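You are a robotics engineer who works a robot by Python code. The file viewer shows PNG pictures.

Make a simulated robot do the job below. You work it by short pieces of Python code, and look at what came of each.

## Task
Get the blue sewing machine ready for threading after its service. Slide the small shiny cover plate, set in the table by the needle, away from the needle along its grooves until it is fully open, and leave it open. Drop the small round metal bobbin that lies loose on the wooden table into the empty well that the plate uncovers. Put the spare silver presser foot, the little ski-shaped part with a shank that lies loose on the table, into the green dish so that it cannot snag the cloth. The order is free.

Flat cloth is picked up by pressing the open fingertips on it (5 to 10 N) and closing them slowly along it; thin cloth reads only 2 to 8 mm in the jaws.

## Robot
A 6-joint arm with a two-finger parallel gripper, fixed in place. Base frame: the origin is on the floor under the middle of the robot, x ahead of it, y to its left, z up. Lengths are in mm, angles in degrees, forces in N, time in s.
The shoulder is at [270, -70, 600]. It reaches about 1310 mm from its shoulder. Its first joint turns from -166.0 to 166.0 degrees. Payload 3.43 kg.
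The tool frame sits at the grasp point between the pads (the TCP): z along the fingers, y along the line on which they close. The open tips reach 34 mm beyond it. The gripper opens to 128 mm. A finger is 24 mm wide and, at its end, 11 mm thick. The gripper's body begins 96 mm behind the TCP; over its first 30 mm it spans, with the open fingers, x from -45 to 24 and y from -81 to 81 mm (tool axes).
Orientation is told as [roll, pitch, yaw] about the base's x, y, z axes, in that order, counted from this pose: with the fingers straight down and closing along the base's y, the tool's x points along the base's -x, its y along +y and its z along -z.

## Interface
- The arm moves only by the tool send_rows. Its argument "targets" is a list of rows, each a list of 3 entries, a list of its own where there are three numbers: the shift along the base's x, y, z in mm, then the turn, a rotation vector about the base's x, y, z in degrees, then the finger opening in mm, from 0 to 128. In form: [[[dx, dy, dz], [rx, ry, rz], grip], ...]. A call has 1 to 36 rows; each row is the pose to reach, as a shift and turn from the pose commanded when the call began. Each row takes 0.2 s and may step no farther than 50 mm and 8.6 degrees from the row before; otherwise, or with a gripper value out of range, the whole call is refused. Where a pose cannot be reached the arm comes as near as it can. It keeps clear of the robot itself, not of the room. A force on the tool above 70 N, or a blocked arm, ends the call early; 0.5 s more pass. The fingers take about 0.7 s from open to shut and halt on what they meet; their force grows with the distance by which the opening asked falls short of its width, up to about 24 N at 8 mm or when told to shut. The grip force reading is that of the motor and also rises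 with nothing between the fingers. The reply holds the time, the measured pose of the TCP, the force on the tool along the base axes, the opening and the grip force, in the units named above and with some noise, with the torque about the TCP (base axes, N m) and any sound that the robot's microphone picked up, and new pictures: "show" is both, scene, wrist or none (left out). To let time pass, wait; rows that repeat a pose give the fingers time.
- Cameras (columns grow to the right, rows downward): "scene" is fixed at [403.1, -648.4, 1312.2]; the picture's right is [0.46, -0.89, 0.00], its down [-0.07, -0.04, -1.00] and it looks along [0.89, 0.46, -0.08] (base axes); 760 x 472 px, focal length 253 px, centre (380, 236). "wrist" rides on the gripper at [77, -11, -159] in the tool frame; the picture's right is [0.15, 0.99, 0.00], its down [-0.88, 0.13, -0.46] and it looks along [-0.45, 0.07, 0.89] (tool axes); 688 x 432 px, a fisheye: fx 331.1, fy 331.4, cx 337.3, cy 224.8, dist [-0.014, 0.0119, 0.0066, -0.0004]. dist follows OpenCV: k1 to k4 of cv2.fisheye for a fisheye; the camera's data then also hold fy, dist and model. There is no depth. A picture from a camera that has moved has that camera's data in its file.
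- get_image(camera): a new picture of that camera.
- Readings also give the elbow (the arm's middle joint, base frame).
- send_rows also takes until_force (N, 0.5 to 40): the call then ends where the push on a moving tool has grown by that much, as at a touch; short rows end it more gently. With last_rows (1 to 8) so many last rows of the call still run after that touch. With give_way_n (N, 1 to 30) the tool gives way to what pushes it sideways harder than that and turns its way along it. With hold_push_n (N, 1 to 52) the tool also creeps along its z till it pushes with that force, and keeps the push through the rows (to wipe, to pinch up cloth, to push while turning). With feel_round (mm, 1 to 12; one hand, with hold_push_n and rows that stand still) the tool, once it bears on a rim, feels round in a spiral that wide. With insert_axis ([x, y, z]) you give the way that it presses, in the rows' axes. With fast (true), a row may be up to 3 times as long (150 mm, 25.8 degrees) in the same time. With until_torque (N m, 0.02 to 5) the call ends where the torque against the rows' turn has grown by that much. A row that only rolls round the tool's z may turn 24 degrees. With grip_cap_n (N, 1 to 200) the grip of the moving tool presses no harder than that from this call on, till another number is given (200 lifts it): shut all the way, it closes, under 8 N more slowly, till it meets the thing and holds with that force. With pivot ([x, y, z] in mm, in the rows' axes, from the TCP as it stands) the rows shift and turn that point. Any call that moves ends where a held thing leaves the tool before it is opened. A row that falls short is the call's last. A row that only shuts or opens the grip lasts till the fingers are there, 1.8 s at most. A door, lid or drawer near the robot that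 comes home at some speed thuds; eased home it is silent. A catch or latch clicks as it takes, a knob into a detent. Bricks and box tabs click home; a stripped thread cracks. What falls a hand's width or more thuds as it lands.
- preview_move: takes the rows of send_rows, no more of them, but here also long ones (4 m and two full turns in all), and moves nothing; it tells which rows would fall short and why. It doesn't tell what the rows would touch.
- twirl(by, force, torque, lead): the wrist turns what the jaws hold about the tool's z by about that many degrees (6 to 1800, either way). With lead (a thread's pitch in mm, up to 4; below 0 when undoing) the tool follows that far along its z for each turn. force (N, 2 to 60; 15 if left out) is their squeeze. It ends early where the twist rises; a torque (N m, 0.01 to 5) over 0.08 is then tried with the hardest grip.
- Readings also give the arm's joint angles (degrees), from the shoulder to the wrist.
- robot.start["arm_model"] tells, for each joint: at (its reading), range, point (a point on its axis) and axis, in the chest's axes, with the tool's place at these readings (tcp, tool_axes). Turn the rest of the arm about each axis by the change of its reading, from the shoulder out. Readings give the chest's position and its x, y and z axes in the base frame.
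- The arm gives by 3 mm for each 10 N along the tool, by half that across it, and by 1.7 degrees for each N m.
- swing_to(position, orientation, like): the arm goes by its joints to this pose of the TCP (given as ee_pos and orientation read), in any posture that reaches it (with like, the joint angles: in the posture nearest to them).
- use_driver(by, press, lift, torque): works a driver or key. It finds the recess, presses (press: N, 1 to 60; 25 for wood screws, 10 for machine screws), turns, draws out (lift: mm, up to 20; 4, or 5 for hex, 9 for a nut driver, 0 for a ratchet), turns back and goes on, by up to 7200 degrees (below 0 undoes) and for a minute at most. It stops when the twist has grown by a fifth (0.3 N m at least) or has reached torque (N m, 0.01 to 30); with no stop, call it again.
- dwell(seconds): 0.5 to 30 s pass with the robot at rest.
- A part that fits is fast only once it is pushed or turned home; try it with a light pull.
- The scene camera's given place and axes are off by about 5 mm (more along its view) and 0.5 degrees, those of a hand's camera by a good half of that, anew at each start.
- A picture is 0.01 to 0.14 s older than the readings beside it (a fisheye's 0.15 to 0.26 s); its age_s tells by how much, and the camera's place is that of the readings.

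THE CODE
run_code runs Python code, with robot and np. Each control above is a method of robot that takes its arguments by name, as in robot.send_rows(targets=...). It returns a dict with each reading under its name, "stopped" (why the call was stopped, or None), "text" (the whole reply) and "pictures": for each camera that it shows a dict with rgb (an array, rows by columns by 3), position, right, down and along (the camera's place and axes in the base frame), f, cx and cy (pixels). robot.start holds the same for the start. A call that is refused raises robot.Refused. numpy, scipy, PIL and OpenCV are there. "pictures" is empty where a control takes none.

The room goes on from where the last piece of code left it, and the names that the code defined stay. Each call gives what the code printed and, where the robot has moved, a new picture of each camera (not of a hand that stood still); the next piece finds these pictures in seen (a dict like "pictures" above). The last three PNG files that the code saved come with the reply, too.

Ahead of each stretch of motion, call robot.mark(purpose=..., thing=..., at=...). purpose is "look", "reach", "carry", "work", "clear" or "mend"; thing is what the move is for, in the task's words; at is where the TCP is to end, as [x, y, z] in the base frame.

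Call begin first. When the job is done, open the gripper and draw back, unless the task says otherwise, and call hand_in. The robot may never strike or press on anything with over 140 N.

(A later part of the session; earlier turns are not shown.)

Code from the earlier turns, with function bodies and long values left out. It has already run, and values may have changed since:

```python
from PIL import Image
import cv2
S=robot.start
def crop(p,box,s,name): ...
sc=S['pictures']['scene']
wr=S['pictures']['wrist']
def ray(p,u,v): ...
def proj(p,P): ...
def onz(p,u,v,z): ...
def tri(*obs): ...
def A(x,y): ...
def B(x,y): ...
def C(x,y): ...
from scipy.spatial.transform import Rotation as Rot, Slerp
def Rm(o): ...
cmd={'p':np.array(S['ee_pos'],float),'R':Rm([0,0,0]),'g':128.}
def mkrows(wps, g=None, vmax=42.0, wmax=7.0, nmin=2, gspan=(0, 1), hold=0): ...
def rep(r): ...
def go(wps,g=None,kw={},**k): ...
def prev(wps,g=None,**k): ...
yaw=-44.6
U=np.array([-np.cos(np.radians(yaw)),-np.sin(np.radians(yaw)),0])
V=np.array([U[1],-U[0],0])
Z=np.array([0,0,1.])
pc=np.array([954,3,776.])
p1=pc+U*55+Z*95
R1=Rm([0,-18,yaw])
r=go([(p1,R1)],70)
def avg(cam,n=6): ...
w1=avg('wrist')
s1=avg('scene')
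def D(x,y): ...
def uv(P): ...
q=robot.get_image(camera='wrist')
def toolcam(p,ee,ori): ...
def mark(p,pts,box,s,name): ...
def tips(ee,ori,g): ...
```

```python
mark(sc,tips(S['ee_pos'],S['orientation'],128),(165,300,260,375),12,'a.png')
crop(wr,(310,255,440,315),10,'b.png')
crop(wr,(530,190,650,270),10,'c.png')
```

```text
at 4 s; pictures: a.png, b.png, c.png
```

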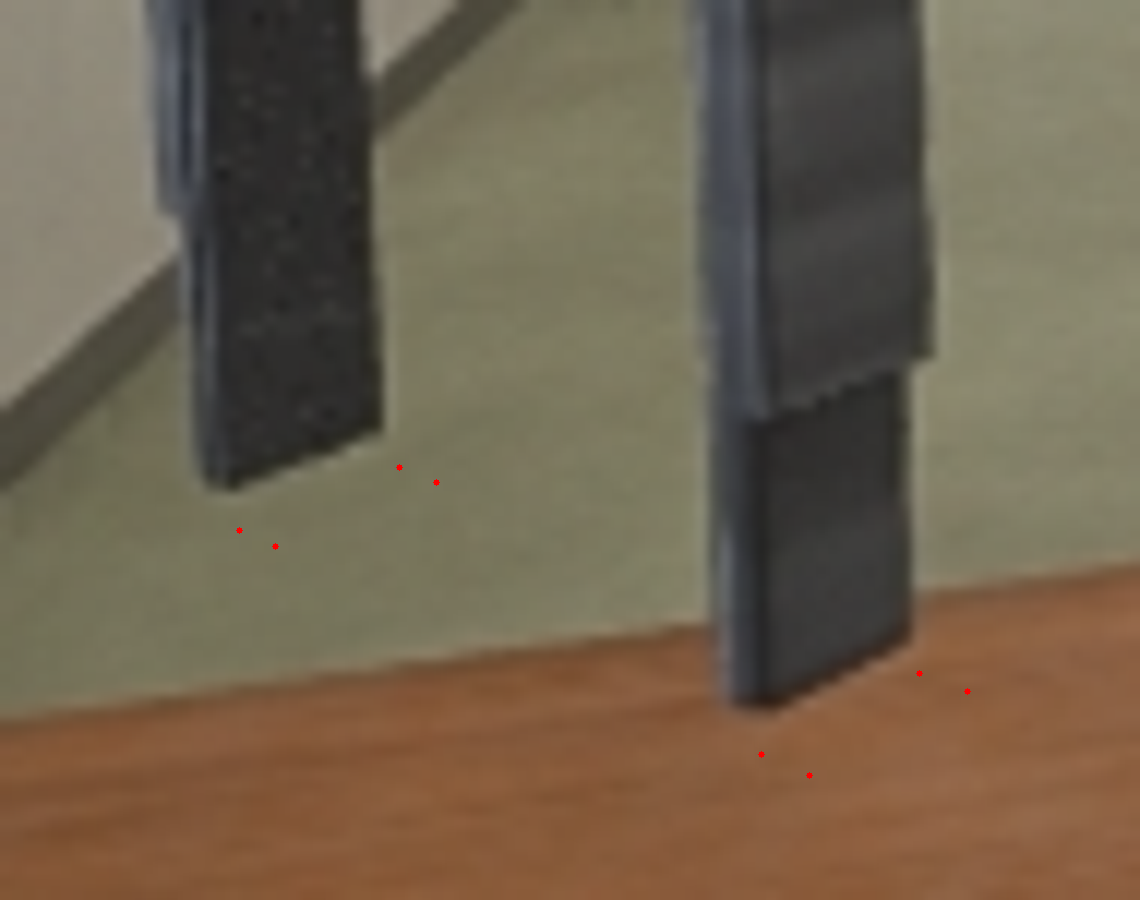

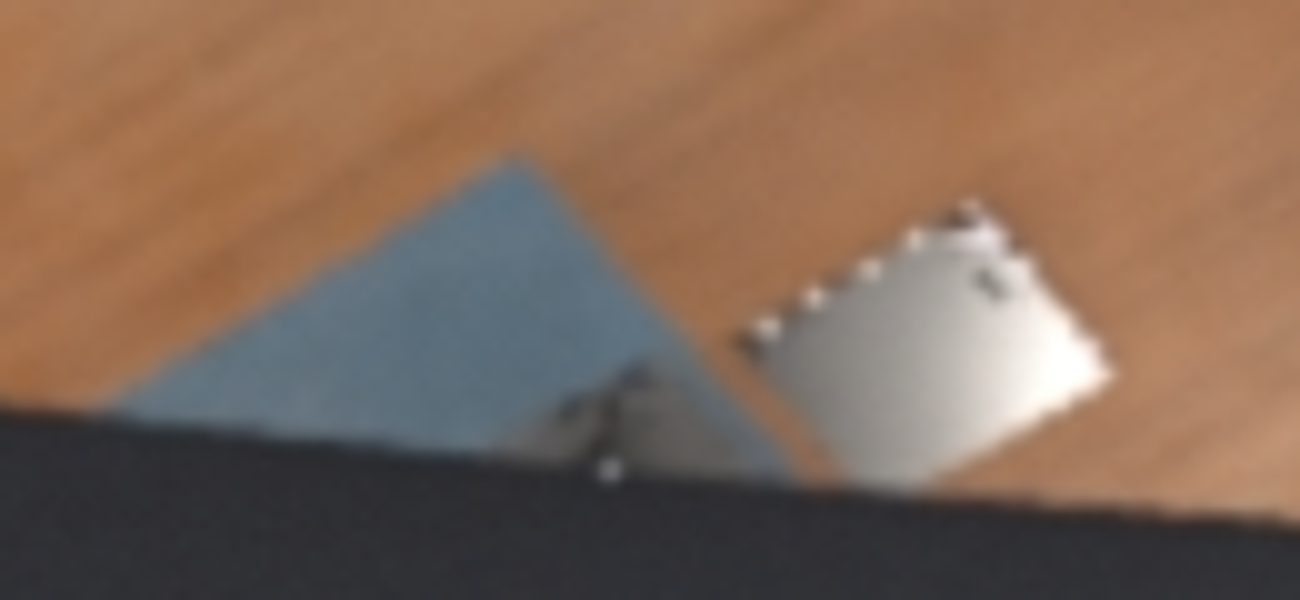

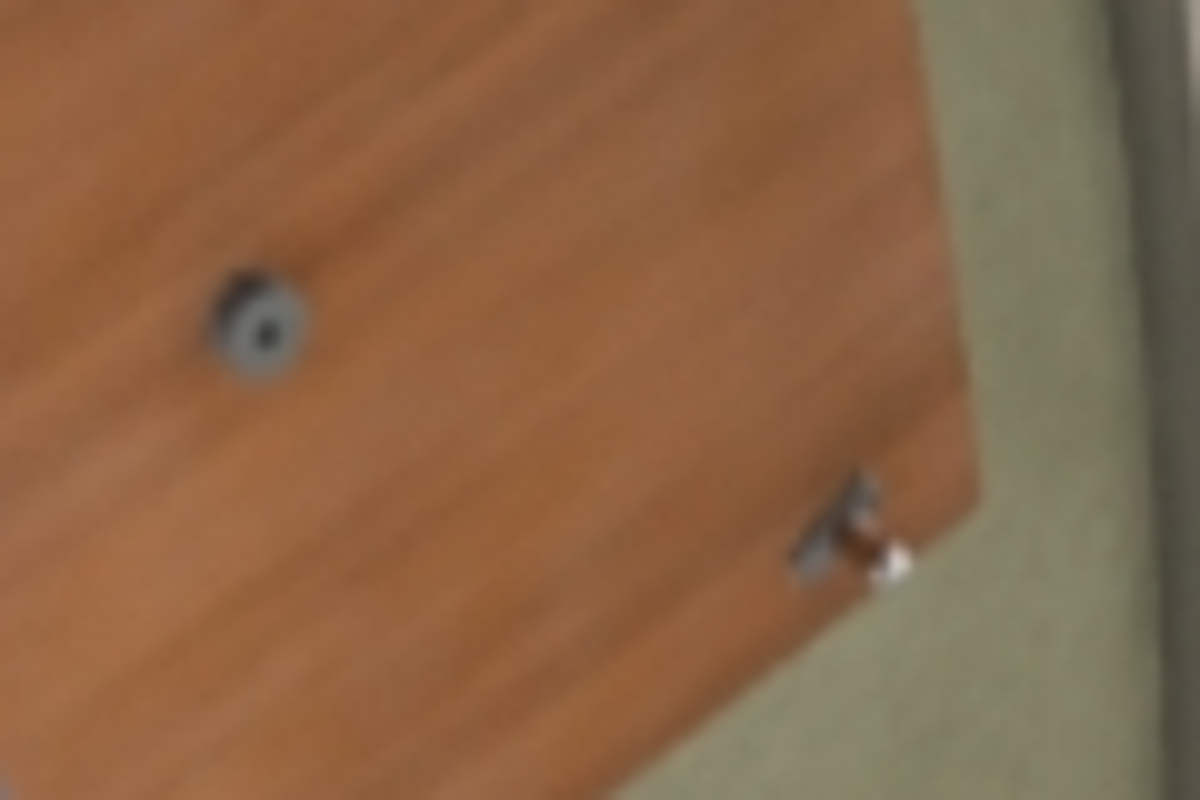

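```python
from scipy.optimize import least_squares
def px(box,s): return lambda x,y:(box[0]+x/s-.5,box[1]+y/s-.5)
CT=np.array([77.3,-11.2,-159.3]); CR=Rot.from_matrix(np.array([[.146,-.8805,-.4513],[.9893,.1299,.0666],[0,-.4561,.8899]])).as_matrix()
def M(p): return np.stack([p['right'],p['down'],p['along']],1)
def toolof(p):
    R=M(p)@CR.T; return p['position']-R@CT,R
def corr(p,d):
    q=dict(p); m=M(p); q['position']=p['position']+m@d[:3]; m=m@Rot.from_rotvec(d[3:6],degrees=True).as_matrix()
    q['right'],q['down'],q['along']=m.T; return q
a_=px((240,270),6); b_=px((20,340),6); c_=px((320,80),4); d_=px((220,110),5); e_=px((310,255),10); f_=px((530,190),10); g_=px((262,365),18); h_=px((315,138),13)
pts={ # name:(height above table or None, sigma, obs)
'nl':(0,1.5,[(sc,g_(165,420)),(wr,e_(972,197)),(w1,h_(222,140))]),
'fl':(2,1,[(sc,g_(187,228)),(wr,e_(1120,373)),(w1,h_(1040,272))]),
'nr':(2,1,[(sc,g_(488,362)),(wr,e_(735,345)),(w1,h_(132,755))]),
'fr':(2,1,[(sc,g_(497,177)),(w1,h_(850,858))]),
'npnl':(.5,1,[(sc,g_(556,377)),(wr,e_(645,355)),(w1,d_(485,473))]),
'npfl':(.5,1,[(sc,g_(560,142)),(w1,d_(815,517))]),
'npfr':(.5,1,[(sc,g_(882,90)),(w1,d_(762,705))]),
'npnr':(.5,1,[(sc,g_(902,317)),(w1,d_(460,665))]),
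'bed':(0,1,[(sc,g_(527,588)),(wr,e_(520,148))]),
'bob':(10,2,[(sc,b_(885,289)),(wr,f_(266,333))]),
'ftop':(25,8,[(sc,b_(745,128)),(wr,f_(890,565))]),
'tc':(0,1,[(sc,b_(675,145)),(wr,f_(987,508))]),
'peg':(40,15,[(sc,b_(355,510)),(wr,c_(1073,205))]),
}
i_=px((230,140),6); j_=px((190,130),4.5); k_=px((165,300),12); l_=px((220,320),10)
# fingertip obs: (picture, wrist picture giving pose, opening, x, side, outer, uv)
fo=[(w1,w1,70,12,-1,0,i_(304,143)),(w1,w1,70,12,1,0,i_(1003,238)),(w1,w1,70,-12,1,0,i_(958,438)),(w1,w1,70,-12,-1,0,i_(290,352)),
(wr,wr,128,12,-1,0,j_(204,130)),(wr,wr,128,-12,-1,0,j_(198,290)),(wr,wr,128,12,1,0,j_(1130,255)),(wr,wr,128,-12,1,0,j_(1088,402)),
(sc,wr,128,12,1,0,k_(228,492)),(sc,wr,128,-12,1,0,k_(385,430)),(sc,wr,128,12,-1,0,k_(722,703)),(sc,wr,128,12,-1,9,k_(770,715)),(sc,wr,128,-12,-1,9,k_(915,638)),
(sc,w1,70,-12,1,0,l_(457,348)),(sc,w1,70,12,-1,9,l_(345,522)),(sc,w1,70,-12,-1,9,l_(424,487))]
extra=[]
def bundle(verbose=True):
    names=list(pts)
    def cp(p,x): return corr(p,x[6:12] if p.get('model')=='fisheye' else x[:6])
    def res(x,v=False):
        o=list(x[:6]/[5,5,8,.5,.5,.5])+list(x[6:12]/[3,3,5,.3,.3,.3])+[x[13]/1.]
        for i,n in enumerate(names):
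            X=x[14+3*i:17+3*i]; h,s,ob=pts[n]; o.append((X[2]-x[12]-h)/s)
            e=[proj(cp(p,x),X)[0]-q for p,q in ob]
            for k in e:o+=list(k/.5)
            if v: print(n,X.round(1),uv(X).round(1)[:2],np.round(e,1).tolist())
        for p,w,g,xx,sg,t,q in fo:
            e,R=toolof(w); k=proj(cp(p,x),e+R@np.array([xx,sg*(g/2+t+x[13]),34]))[0]-q; o+=list(k/.7)
            if v: print(k.round(1),end=' ')
        for f in extra:o.append(f(x))
        return np.array(o)
    x0=np.r_[np.zeros(12),760,0,np.concatenate([onz(pts[n][2][-1][0],*pts[n][2][-1][1],760+pts[n][0]) for n in names])]
    s=least_squares(res,x0,loss='soft_l1',f_scale=2); x=s.x
    sd=np.sqrt(np.diag(np.linalg.inv(s.jac.T@s.jac)))
    res(x,verbose); print('\n',x[:14].round(2),'\n',sd[:14].round(2))
    global DS,DW,ZT,PT
    DS,DW,ZT=x[:6],x[6:12],x[12]; PT={n:x[14+3*i:17+3*i] for i,n in enumerate(names)}
bundle()
print(toolof(wr)[0],toolof(w1)[0])
```

```text
nl [936.9  12.5 748.3] [18.9 -5.3] [[-0.2, 0.4], [0.0, -0.1], [0.1, 0.1]]
fl [976.8  53.9 749.9] [19.5 52.3] [[-0.1, -0.0], [-0.3, 0.6], [-0.0, -0.3]]
nr [976.2 -26.1 749.6] [-36.2  -5.1] [[-0.1, -0.2], [-0.0, -0.3], [0.0, 0.1]]
fr [1016.1   13.7  749.7] [-36.7  51.2] [[-0.1, -0.1], [-0.0, 0.0]]
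npnl [981.4 -41.2 747.9] [-50.6 -12.2] [[0.7, -0.1], [0.8, -0.4], [-0.1, 0.2]]
npfl [1029.3    8.9  748.9] [-49.5  57. ] [[0.3, 0.4], [0.1, -0.1]]
npfr [1074.   -32.7  748.4] [-110.5   58.8] [[0.1, -0.0], [0.0, -0.1]]
npnr [1023.4  -83.   748. ] [-109.8  -12.5] [[-0.0, -0.3], [-0.1, -0.0]]
bed [937.4 -76.2 747.8] [-43.8 -68.1] [[-0.2, 0.2], [-0.1, 0.2]]
bob [779.4 297.5 757.1] [331.1  87.1] [[0.0, -0.4], [-0.0, -0.2]]
ftop [801.1 516.2 773.4] [469.2 258.1] [[-0.4, -0.0], [-0.3, 0.2]]
tc [791.9 583.7 747.8] [523.2 299.7] [[0.1, 0.1], [0.1, -0.0]]
peg [586.5 261.7 794.7] [443.4 -73.8] [[0.1, 0.1], [0.1, -0.0]]
[ 0.2 -0.4] [ 0.5 -0.4] [0.1 0.9] [-0.4  0.7] [-0.  -0.3] [ 0.3 -0.3] [-0.5 -0.2] [-0.4  0.3] [0.  0.1] [0.4 0.1] [-0.  -0.1] [-0.8  0.3] [ 0.4 -0. ] [-0.2 -0.2] [-0.2  0. ] [ 0.1 -0.2] 
 [  3.56   3.68  -3.56  -0.18   0.31  -0.42  -0.31   3.31   2.9   -0.14
   0.13   0.26 747.8    1.25] 
 [2.14 1.91 2.5  0.12 0.14 0.16 0.6  0.59 1.44 0.13 0.14 0.15 1.28 0.38]
[ 664.848 -162.998 1097.203] [911.667  43.306 873.817]
at 4 s; pictures: none, as the robot has not moved
```

```python
W1=corr(w1,DW);SC=corr(sc,DS);WR=corr(wr,DW)
X,e=tri((SC,*a_(283,460)),(W1,*d_(808,908)));print('lever bottom',uv(X),e)
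X,e=tri((SC,*a_(312,528)),(W1,*d_(455,850)));print('head bottom near-left',uv(X),e)
X,e=tri((SC,*a_(371,566)),(W1,*d_(630,750)));print('needle clamp',uv(X),e)
for z in (754,756,758,760):
    print(z,[uv(onz(W1,*h_(*q),z)).round(1)[:2] for q in [(222,213),(520,247),(222,285),(512,320)]], uv(onz(SC,*g_(162,380),z)).round(1),uv(onz(SC,*g_(197,378),z)).round(1))
```

```text
lever bottom [-31.712  45.176 857.7  ] [1.2, 1.2]
head bottom near-left [-47.664  -9.596 843.5  ] [0.4, 0.4]
needle clamp [-77.596  23.713 795.1  ] [1.2, 1.2]
754 [array([16.7, -4.8]), array([17.3, 15.7]), array([10.8, -4. ]), array([11.2, 16.2])] [ 19.   -0.2 754. ] [ 13.1  -1.6 754. ]
756 [array([18. , -4.8]), array([18.6, 15.5]), array([12.1, -4.1]), array([12.6, 16. ])] [ 18.7  -3.3 756. ] [ 12.8  -4.7 756. ]
758 [array([19.3, -4.9]), array([19.9, 15.3]), array([13.5, -4.1]), array([13.9, 15.7])] [ 18.4  -6.4 758. ] [ 12.5  -7.7 758. ]
760 [array([20.6, -4.9]), array([21.2, 15. ]), array([14.8, -4.2]), array([15.2, 15.5])] [ 18.1  -9.5 760. ] [ 12.2 -10.8 760. ]
at 4 s; pictures: none, as the robot has not moved
```

```python
def W(u,v,z): return np.array([pc[0],pc[1],0])+U*u+V*v+Z*z
def sync(r,w=None):
    cmd['p']=np.array(r['ee_pos'],float) if w is None else (np.array(r['ee_pos'])+toolof(w)[0])/2
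sync(r,w1)
edge=R1@np.array([12,0,34.])
pa=W(7,5.3,773)-edge; pb=W(4.5,5.3,753)-edge
robot.mark(purpose='reach',thing='cover plate',at=pb.tolist())
r=go([(pa,R1),(pb,R1)],0,vmax=16)
w2=avg('wrist',3); s2=avg('scene',3); print(pb,toolof(w2)[0])
crop(w2,(250,130,450,280),6,'a.png'); crop(s2,(240,320,330,405),10,'b.png')
```

```text
{'stopped': None, 'clock': 6.0, 'ee_pos': [957.5, 7.0, 788.3], 'orientation': [-0.2, -18.2, -44.6], 'contact_force': [0.0, 0.1, 0.7], 'ft_torque': [-0.03, 0.0, 0.0], 'gripper_width': 0.2, 'grip_force': 18.6, 'joint angles': [-12.0, 12.6, 0.0, 96.8, -17.4, 61.6, 63.6]}
[955.162   9.297 789.044] [955.442   8.07  788.547]
at 6 s; pictures: scene, wrist, a.png, b.png
```

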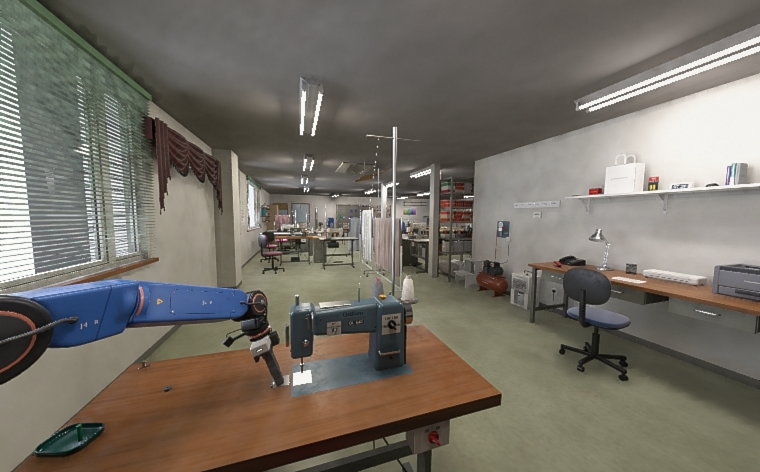

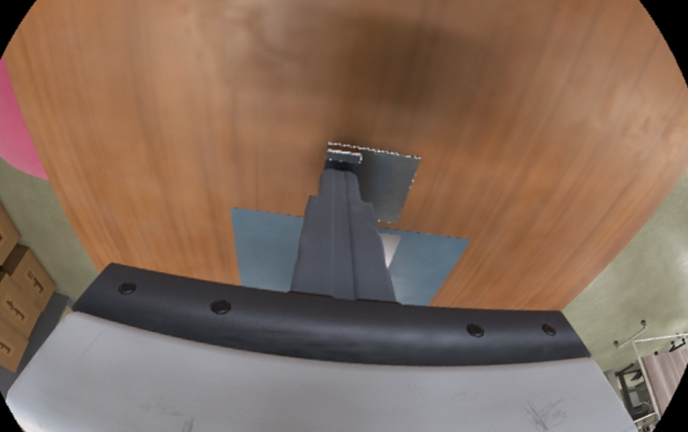

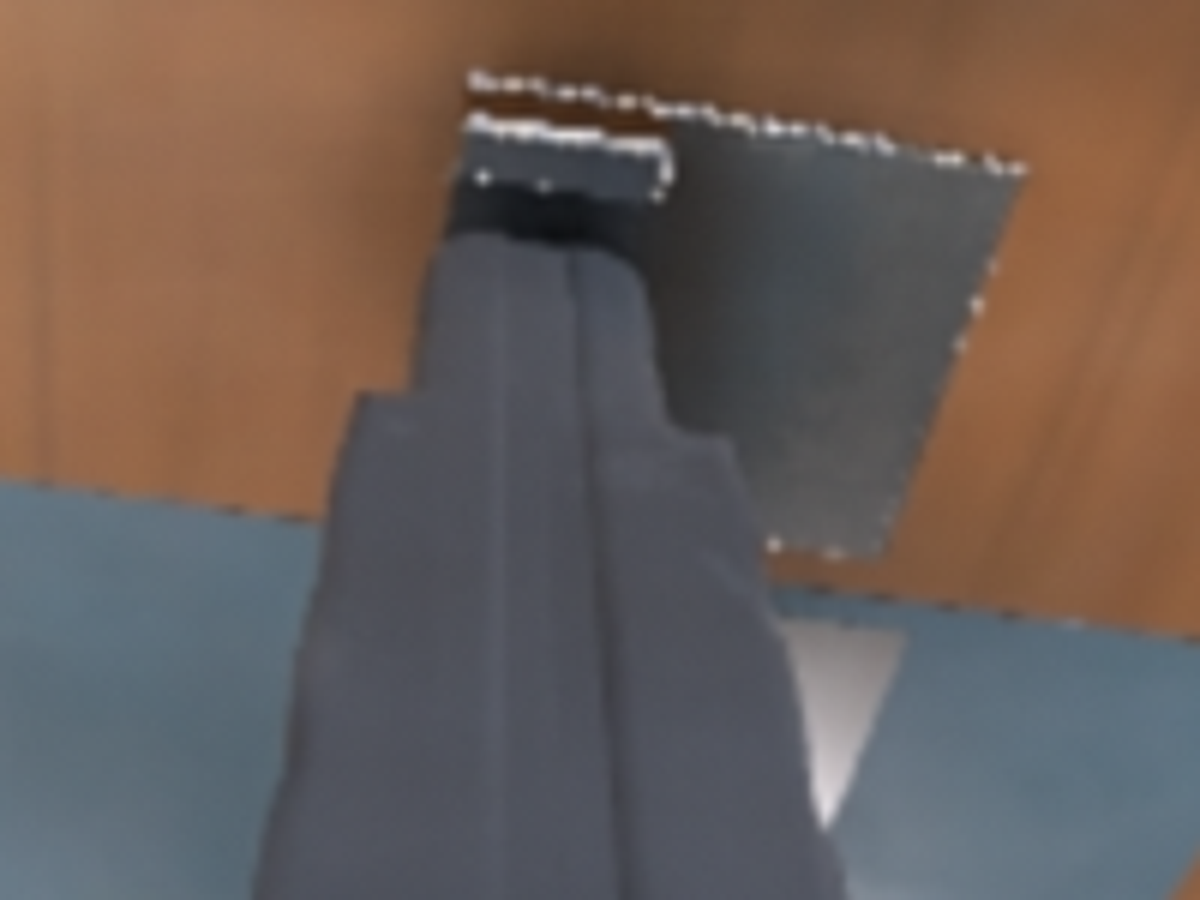

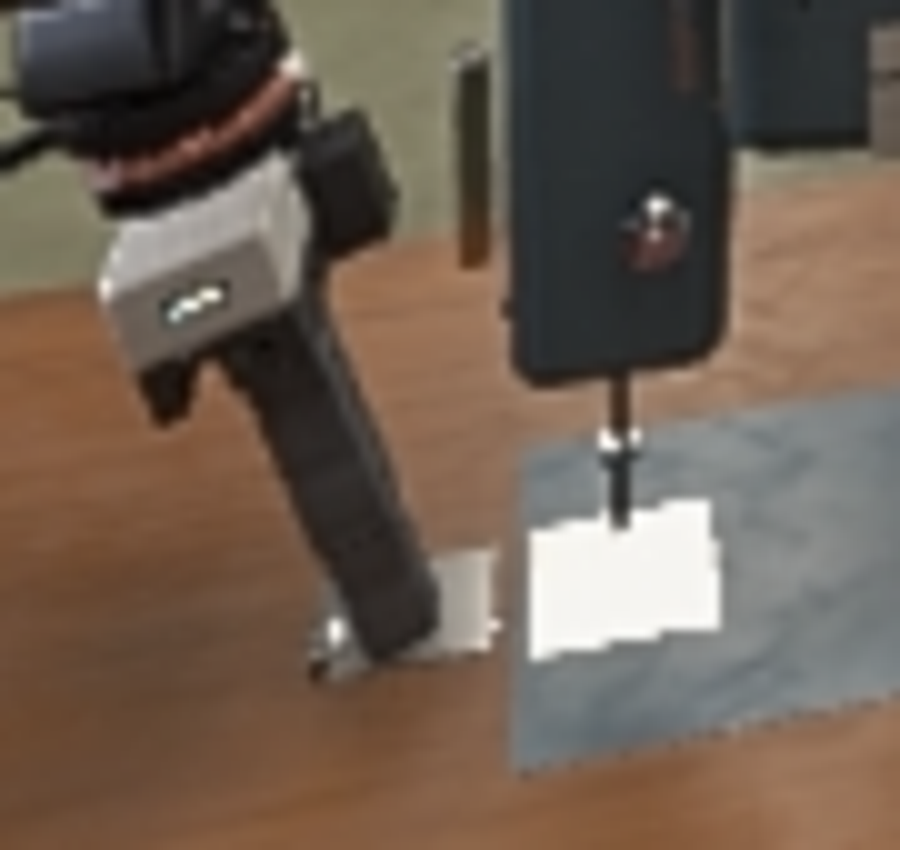

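```python
m_=px((250,130),6)
pts['nl'][2].append((w2,m_(468,70)));pts['fl'][2].append((w2,m_(1030,166)));pts['fr'][2].append((w2,m_(882,558)));pts['npfl'][2].append((w2,m_(908,632)));pts['bed'][2].append((w2,(231.5,208.3)))
bundle()
e,R=toolof(w2); print('low edge',uv(e+R@np.array([12,0,34])))
print(np.degrees(np.arctan2(*(uv(PT['nl'])+uv(PT['fl'])-uv(PT['nr'])-uv(PT['fr']))[[1,0]])))
```

```text
nl [936.4  13.  747.7] [19.6 -5.2] [[-0.4, 0.6], [0.2, -0.1], [0.2, -0.5], [-0.1, 0.6]]
fl [976.4  54.2 749.4] [20.1 52.2] [[-0.2, 0.1], [-0.2, 0.5], [-0.3, -0.9], [0.1, 0.4]]
nr [976.  -26.  749.3] [-36.   -5.2] [[-0.1, -0.2], [-0.0, -0.1], [-0.0, 0.1]]
fr [1016.    13.8  749.4] [-36.5  51.3] [[-0.1, -0.0], [-0.0, -0.1], [0.0, 0.1]]
npnl [981.2 -41.1 747.6] [-50.4 -12.3] [[0.7, -0.0], [0.8, -0.2], [-0.1, 0.2]]
npfl [1029.6    9.7  748.6] [-49.2  57.8] [[0.2, 0.3], [0.7, -0.2], [-0.4, 0.1]]
npfr [1074.   -32.6  748.2] [-110.4   58.9] [[0.1, -0.0], [0.0, -0.1]]
npnr [1023.3  -82.9  747.8] [-109.6  -12.5] [[-0.0, -0.3], [-0.1, -0.0]]
bed [937.9 -76.6 748.1] [-44.4 -68. ] [[0.1, -0.0], [-0.4, 0.8], [-0.0, -0.4]]
bob [779.5 298.7 756.8] [331.9  88. ] [[0.0, -0.4], [-0.1, -0.2]]
ftop [801.7 518.6 772.9] [470.5 260.2] [[-0.3, -0.0], [-0.2, 0.2]]
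tc [792.3 586.  747.6] [524.5 301.6] [[0.2, 0.1], [0.1, -0.1]]
peg [586.3 263.4 794.4] [444.7 -72.8] [[0.0, 0.0], [0.0, 0.0]]
[ 0.1 -0.3] [ 0.5 -0.4] [0.3 0.8] [-0.4  0.7] [ 0.  -0.2] [ 0.4 -0.2] [-0.5 -0.4] [-0.4  0.2] [0.  0.1] [0.4 0.1] [ 0.  -0.1] [-0.7  0.3] [ 0.4 -0.1] [-0.1 -0.3] [-0.2  0. ] [ 0.1 -0.2] 
 [  4.23   3.59  -4.12  -0.2    0.3   -0.36  -0.56   3.81   2.43  -0.02
   0.18   0.36 747.55   1.37] 
 [2.06 1.65 2.31 0.1  0.14 0.15 0.44 0.44 1.3  0.09 0.1  0.14 1.02 0.35]
low edge [  3.375   4.452 752.5  ]
0.459042323983255
at 6 s; pictures: none, as the robot has not moved
```

```python
pe=pb+U*80-Z*0.5
robot.mark(purpose='work',thing='cover plate',at=(pb+U*60).tolist())
rows=[[(U*5*i-Z*0.5+V*min(i*.4,.8)).round(2).tolist(),[0,0,0],0] for i in range(1,17)]
r=robot.send_rows(targets=rows,until_force=9)
print(r['text'])
w3=avg('wrist',3); s3=avg('scene',3); e,R=toolof(w3); print('low edge',uv(e+R@np.array([12,0,34])))
crop(w3,(250,130,450,280),6,'a.png'); crop(s3,(230,320,320,405),10,'b.png')
```

```text
clock: 9.6
ee_pos: [907.7, 55.9, 788.5]
orientation: [-0.1, -18.4, -44.5]
contact_force: [0.4, -0.1, 0.5]
ft_torque: [-0.02, -0.05, 0.0]
gripper_width: 0.2
grip_force: 19.2
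joint angles: [-17.5, 9.3, 0.0, 101.2, -18.5, 62.0, 69.7]
elbow: [401.1, -28.1, 1154.6]
joints allow a turn about the tool's z of: [100.0, -240.0]
chest position: [270.7, 1.6, 598.3]
chest axes: [[1.0, 0.0003, -0.0017], [-0.0003, 1.0, 0.0003], [0.0017, -0.0003, 1.0]]
stopped in row 16: the force on the tool changed by as much as was asked; the commanded pose now lies on the row's line, as far along as the tool got
low edge [ 72.435   6.801 751.757]
at 10 s; pictures: scene, wrist, a.png, b.png
```

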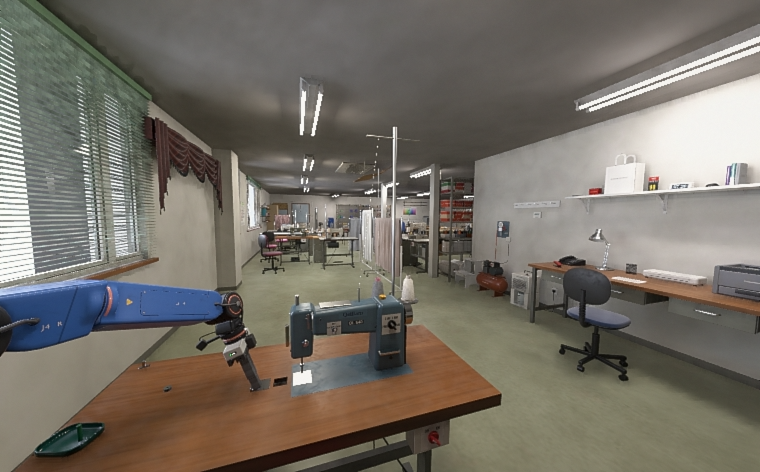

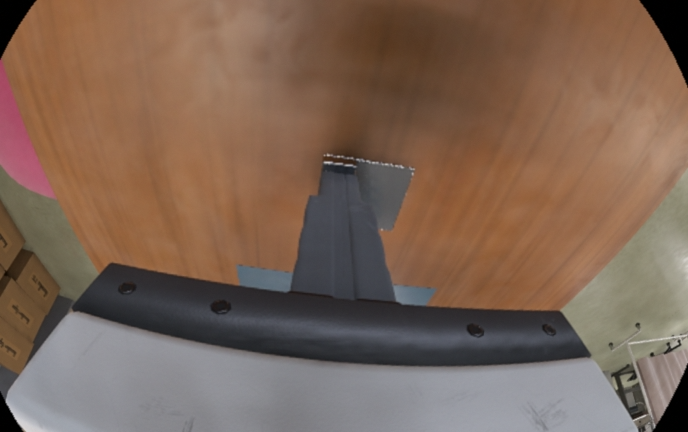

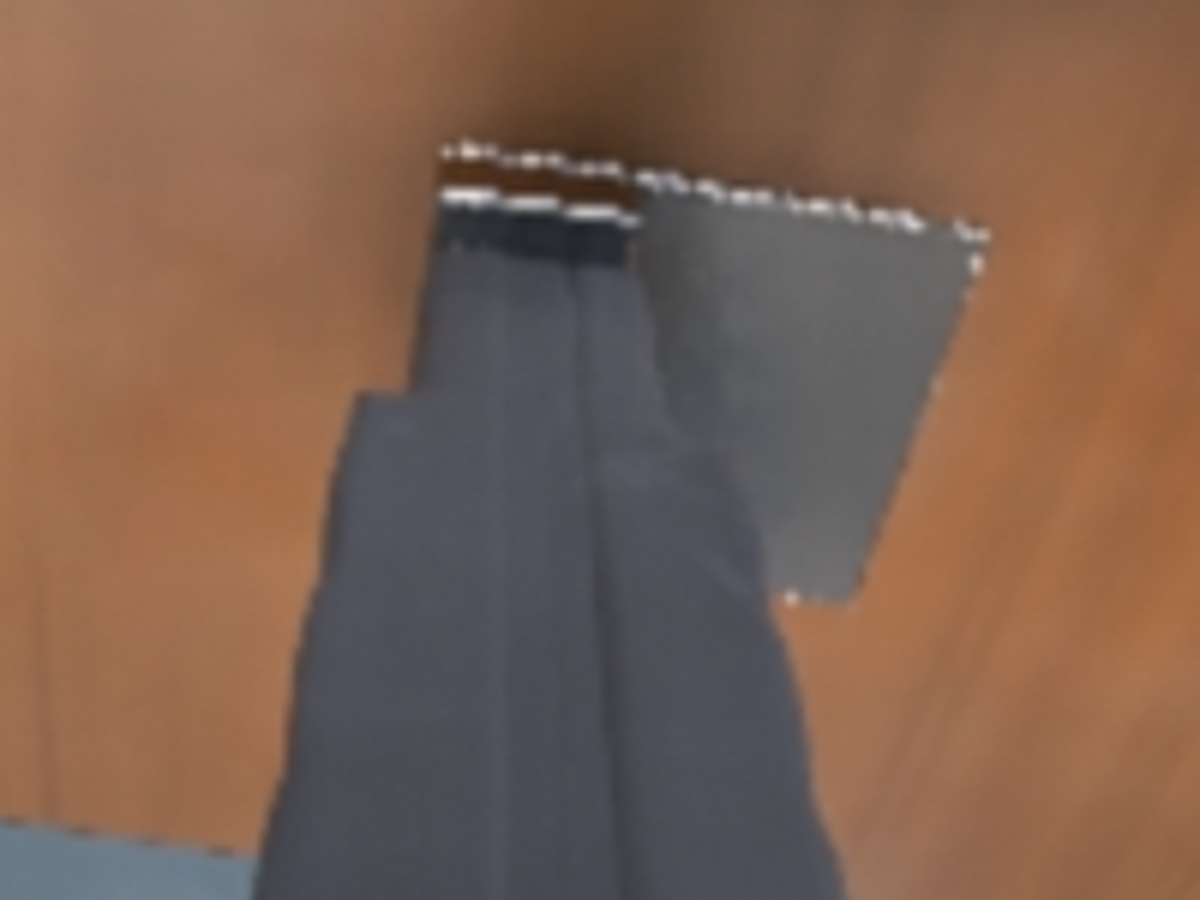

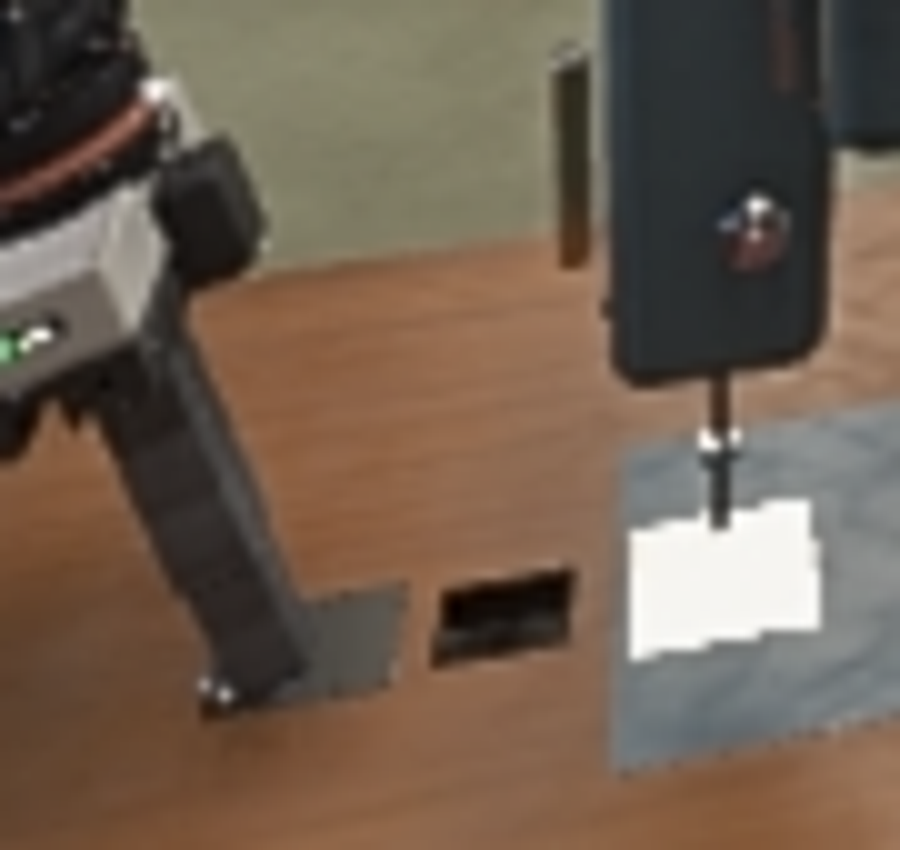

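```python
SC=corr(sc,DS);W3=corr(w3,DW);n_=px((230,320),10)
print('plate',[uv(onz(W3,*m_(*q),749.4)).round(1) for q in[(442,143),(990,230),(857,603)]])
print('well',[uv(onz(SC,*n_(*q),ZT)).round(1) for q in[(432,667),(568,645),(577,567),(442,587)]])
cmd['p']=toolof(w3)[0]*.7+.3*np.array(r['ee_pos'])
p0=cmd['p'].copy()
bob=PT['bob'].copy()
gp=R1@np.array([3,0,34.])
pbo=np.array([bob[0],bob[1],ZT+45])-gp+U*8
wps=[(p0-U*2+Z*18,R1),(p0+U*15+Z*48,R1),(pbo,R1)]
prev(wps[1:],50)
robot.mark(purpose='clear',thing='cover plate',at=wps[0][0].tolist())
r=go([(p0-U*2+Z*22,R1)],vmax=20)
robot.mark(purpose='reach',thing='bobbin',at=pbo.tolist())
r=go([(p0+U*50+V*14+Z*50,R1),(pbo,R1)],50)
w4=avg('wrist',4); print(pbo,toolof(w4)[0])
crop(w4,(250,100,450,250),6,'a.png')
```

```text
plate [array([ 81.7,  -4.4, 749.4]), array([ 81.2,  52.4, 749.4]), array([ 25.1,  52.4, 749.4])]
well [array([ 13.1,   4.2, 747.6]), array([-29. ,   2.1, 747.6]), array([-30.6,  44.8, 747.6]), array([ 13.2,  47.5, 747.6])]
11 every row is in reach
{'stopped': None, 'clock': 10.5, 'ee_pos': [909.0, 55.7, 811.3], 'orientation': [-0.1, -18.2, -44.5], 'contact_force': [0.4, -0.9, 0.5], 'ft_torque': [-0.02, 0.0, 0.0], 'gripper_width': 0.2, 'grip_force': 18.7, 'joint angles': [-17.3, 8.8, 0.0, 99.2, -17.9, 64.4, 68.5]}
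{'stopped': None, 'clock': 13.0, 'ee_pos': [770.0, 308.9, 824.2], 'orientation': [-0.3, -18.1, -44.6], 'contact_force': [0.5, 0.0, 0.8], 'ft_torque': [-0.01, -0.04, 0.04], 'gripper_width': 50.2, 'grip_force': 0.0, 'joint angles': [-44.3, 9.6, 0.0, 96.5, -18.9, 74.6, 94.0]}
[768.35  309.69  825.813] [768.747 308.095 824.934]
at 13 s; pictures: scene, wrist, a.png
```

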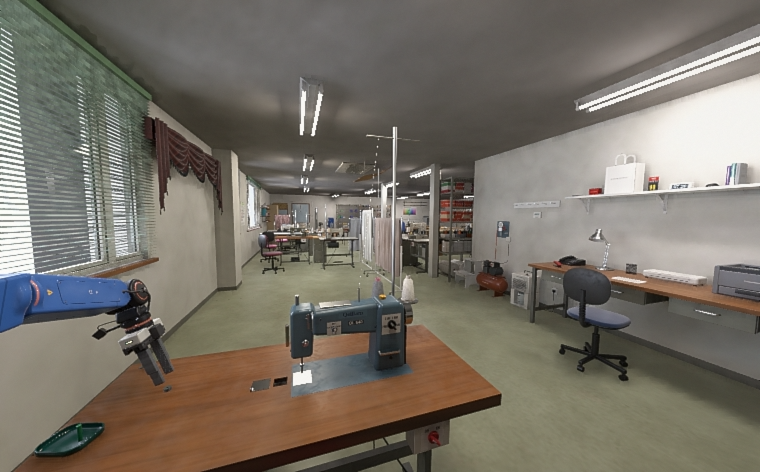

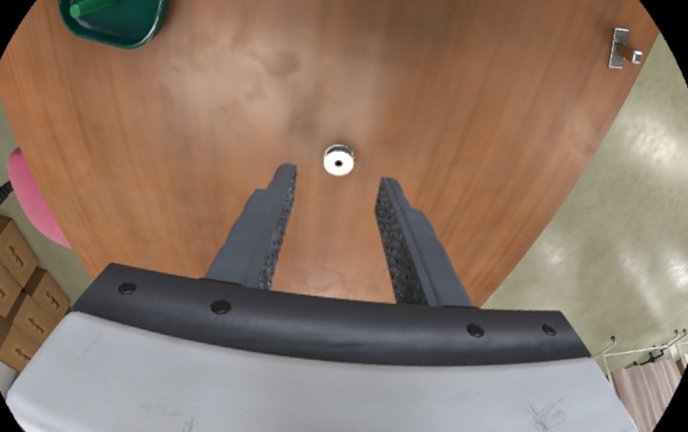

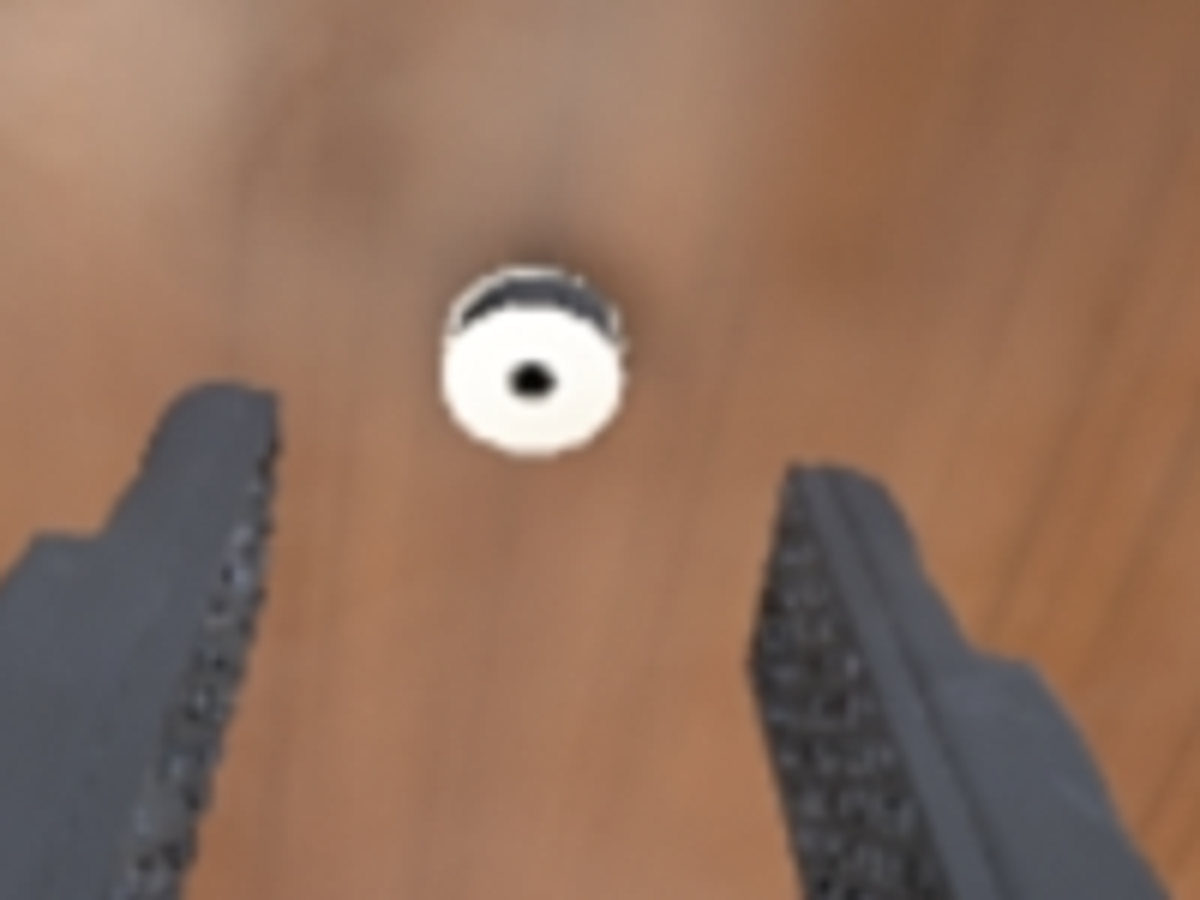

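```python
o_=px((250,100),6)
pts['bob'][2].append((w4,o_(532,380)));pts['ftop'][2].append((w4,(636.5,56.5)));pts['peg'][2].append((w4,(74.5,10.5)))
bundle()
W4=corr(w4,DW)
zt=PT['bob'][2]
print([uv(onz(W4,*o_(*q),zt)).round(1) for q in[(532,380),(442,370),(625,385),(535,304),(528,457)]],uv(onz(W4,*o_(538,267),ZT+.5)))
s4=avg('scene',4)
crop(w4,(590,10,670,90),12,'a.png');crop(s4,(240,360,320,405),14,'b.png')
```

```text
nl [936.2  13.3 748.4] [19.9 -5.2] [[-0.4, 0.5], [0.1, -0.1], [0.0, -0.6], [0.0, 0.6]]
fl [975.9  54.3 750.1] [20.4 51.9] [[-0.2, 0.1], [-0.4, 0.5], [-0.5, -1.0], [0.3, 0.4]]
nr [975.8 -25.5 749.8] [-35.6  -5. ] [[-0.2, -0.2], [-0.1, -0.0], [-0.0, 0.0]]
fr [1015.6   14.   749.8] [-36.1  51.1] [[-0.1, -0.0], [-0.2, -0.2], [0.1, 0.2]]
npnl [981.1 -40.6 748.1] [-49.9 -12. ] [[0.6, -0.1], [0.8, -0.2], [-0.2, 0.2]]
npfl [1029.1    9.9  749.1] [-48.7  57.6] [[0.2, 0.4], [0.5, -0.3], [-0.3, 0.2]]
npfr [1073.7  -32.2  748.7] [-109.9   59. ] [[0.1, -0.0], [-0.0, -0.0]]
npnr [1023.1  -82.3  748.2] [-109.1  -12.2] [[-0.1, -0.4], [-0.1, -0.0]]
bed [937.8 -76.  748.5] [-44.  -67.6] [[0.1, -0.1], [-0.4, 0.9], [-0.1, -0.4]]
bob [779.1 297.8 758.4] [331.5  87. ] [[0.1, -0.5], [-0.2, -0.2], [0.0, -0.1]]
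ftop [803.2 523.4 771.7] [472.8 264.6] [[-0.3, -0.0], [-0.0, 0.5], [-0.1, -0.1]]
tc [792.4 587.3 748.1] [525.3 302.5] [[0.2, 0.1], [0.2, -0.1]]
peg [585.7 263.5 795.6] [445.1 -73.1] [[-0.2, 0.0], [0.3, -0.3], [0.1, 0.2]]
[ 0.2 -0.4] [ 0.5 -0.5] [0.2 0.8] [-0.3  0.8] [-0.1 -0.2] [ 0.3 -0.1] [-0.4 -0.4] [-0.4  0.2] [0.1 0.2] [0.5 0.2] [-0.  -0.1] [-0.8  0.2] [ 0.4 -0.1] [-0.  -0.1] [-0.1  0.1] [ 0.3 -0.1] 
 [  4.63   4.06  -4.26  -0.16   0.28  -0.3   -0.97   3.59   3.03  -0.06
   0.28   0.38 748.07   1.24] 
 [1.78 1.55 2.18 0.1  0.12 0.13 0.35 0.41 1.23 0.08 0.07 0.1  0.97 0.34]
[array([331.5,  87. , 758.4]), array([331.2,  76.3, 758.4]), array([332.7,  97.9, 758.4]), array([342.1,  85.9, 758.4]), array([320.1,  88.1, 758.4])] [341.145  85.957 748.574]
at 13 s; pictures: a.png, b.png
```

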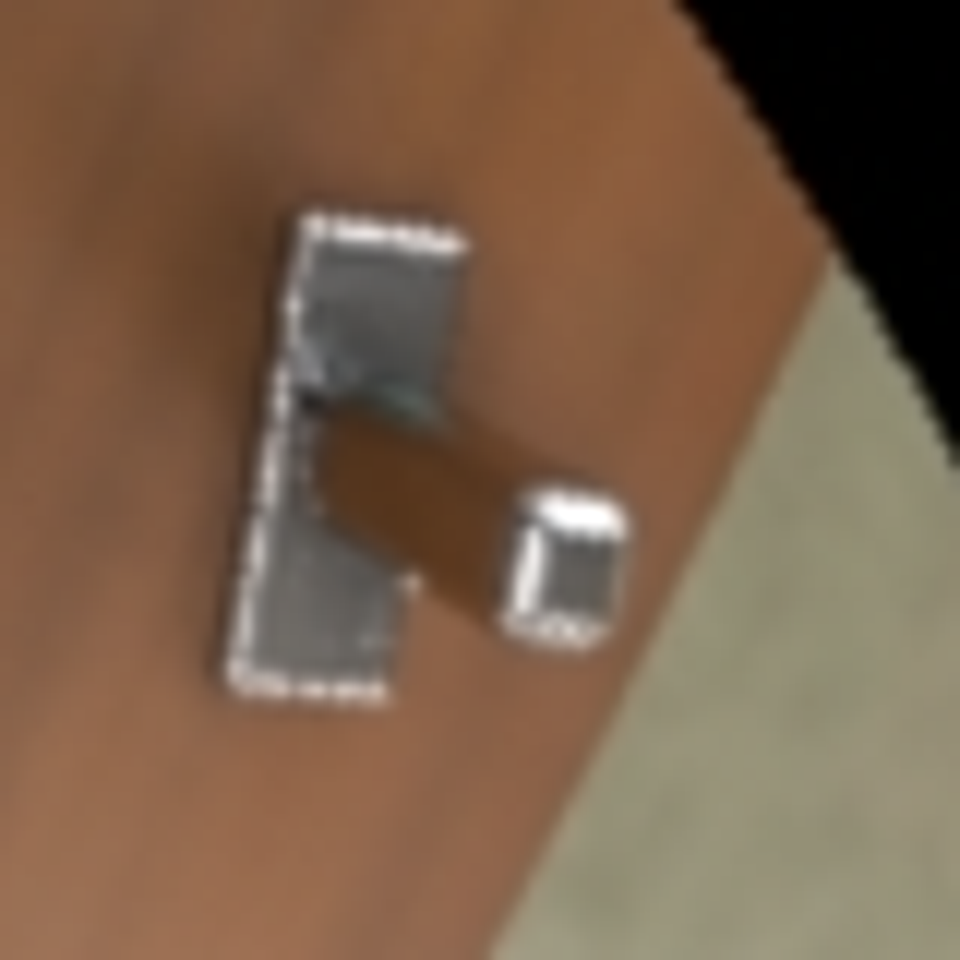

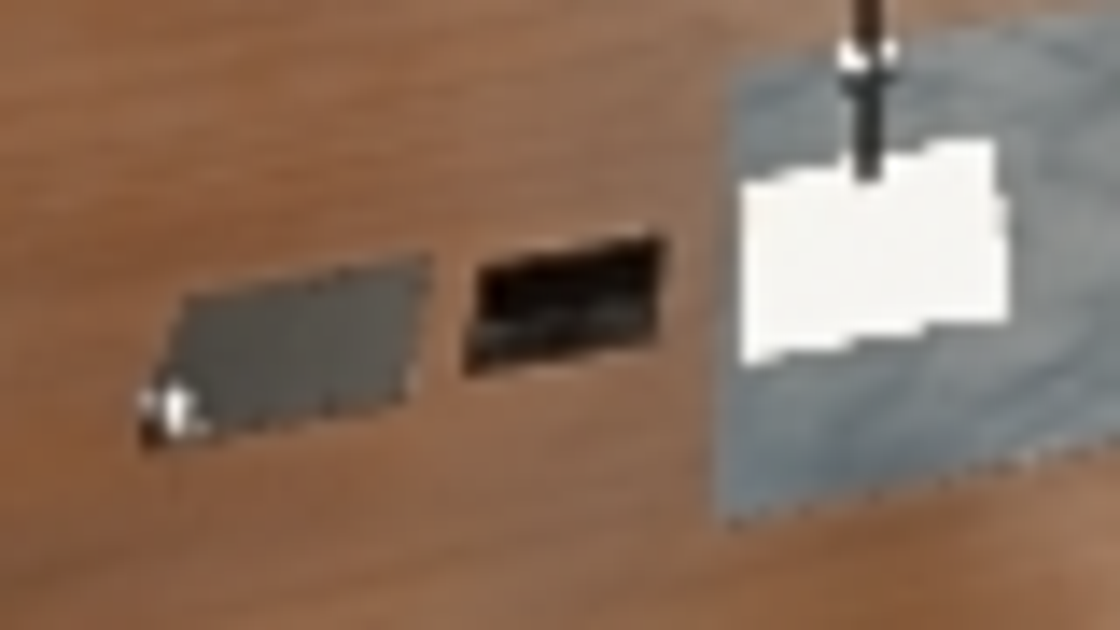

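```python
bob=PT['bob'].copy()
cmd['p']=toolof(w4)[0]*.7+.3*np.array(r['ee_pos'])
gp=R1@np.array([4,0,34.])
pg=np.array([bob[0]-gp[0],bob[1]-gp[1],ZT+1.5-edge[2]])
robot.mark(purpose='reach',thing='bobbin',at=pg.tolist())
r=go([(pg,R1)],38,vmax=7,kw=dict(until_force=4))
w5=avg('wrist',3);e,R=toolof(w5); print(pg,e,'low edge',e+R@np.array([12,0,34]))
crop(w5,(270,130,410,240),8,'a.png')
```

```text
{'stopped': None, 'clock': 15.1, 'ee_pos': [773.8, 302.8, 784.7], 'orientation': [0.1, -18.3, -44.6], 'contact_force': [-0.4, -0.2, 0.4], 'ft_torque': [-0.02, -0.02, 0.0], 'gripper_width': 38.5, 'grip_force': 0.1, 'joint angles': [-43.8, 10.2, 0.0, 100.3, -19.5, 70.0, 95.2]}
[774.296 302.462 785.619] [774.062 302.896 786.098] low edge [773.568 303.437 750.049]
at 15 s; pictures: scene, wrist, a.png
```

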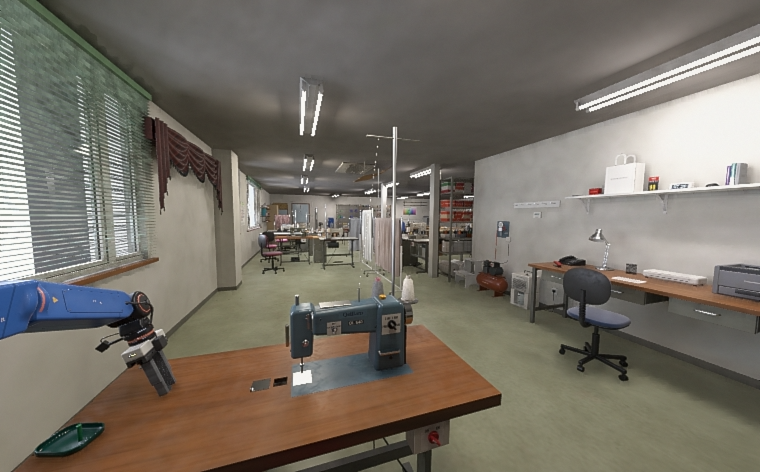

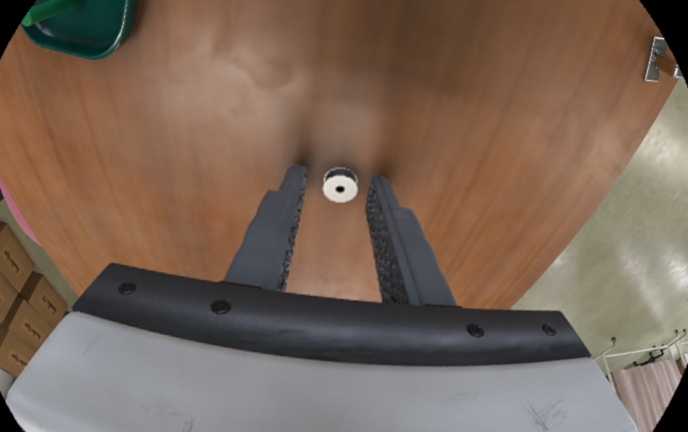

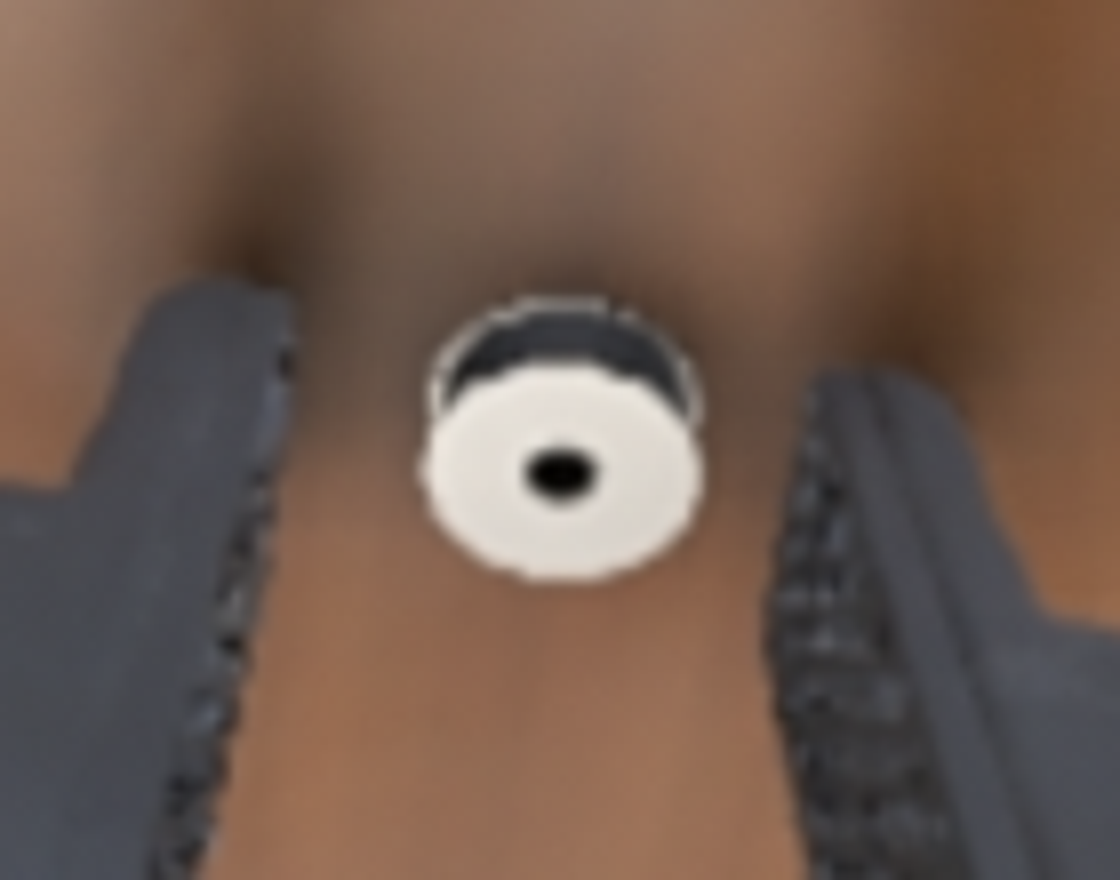

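```python
q_=px((270,130),8)
print(tri((corr(w5,DW),*q_(561,473)),(corr(w4,DW),*o_(532,380)),(corr(wr,DW),*f_(266,333)),(corr(sc,DS),*b_(885,289))))
r=robot.send_rows(targets=[[[0,0,0],[0,0,0],0]],grip_cap_n=12);cmd['g']=0;rep(r)
w6=avg('wrist',3);crop(w6,(270,130,410,240),8,'a.png')
```

```text
(array([779.5, 298.3, 757.7]), [1.0, 0.9, 0.5, 1.0])
{'stopped': None, 'clock': 16.4, 'ee_pos': [774.1, 302.7, 784.8], 'orientation': [-0.1, -18.2, -44.6], 'contact_force': [0.5, 0.2, 0.0], 'ft_torque': [0.02, -0.01, 0.01], 'gripper_width': 20.0, 'grip_force': 11.5, 'joint angles': [-43.7, 10.3, 0.0, 100.1, -19.4, 70.2, 95.0]}
at 16 s; pictures: scene, wrist, a.png
```

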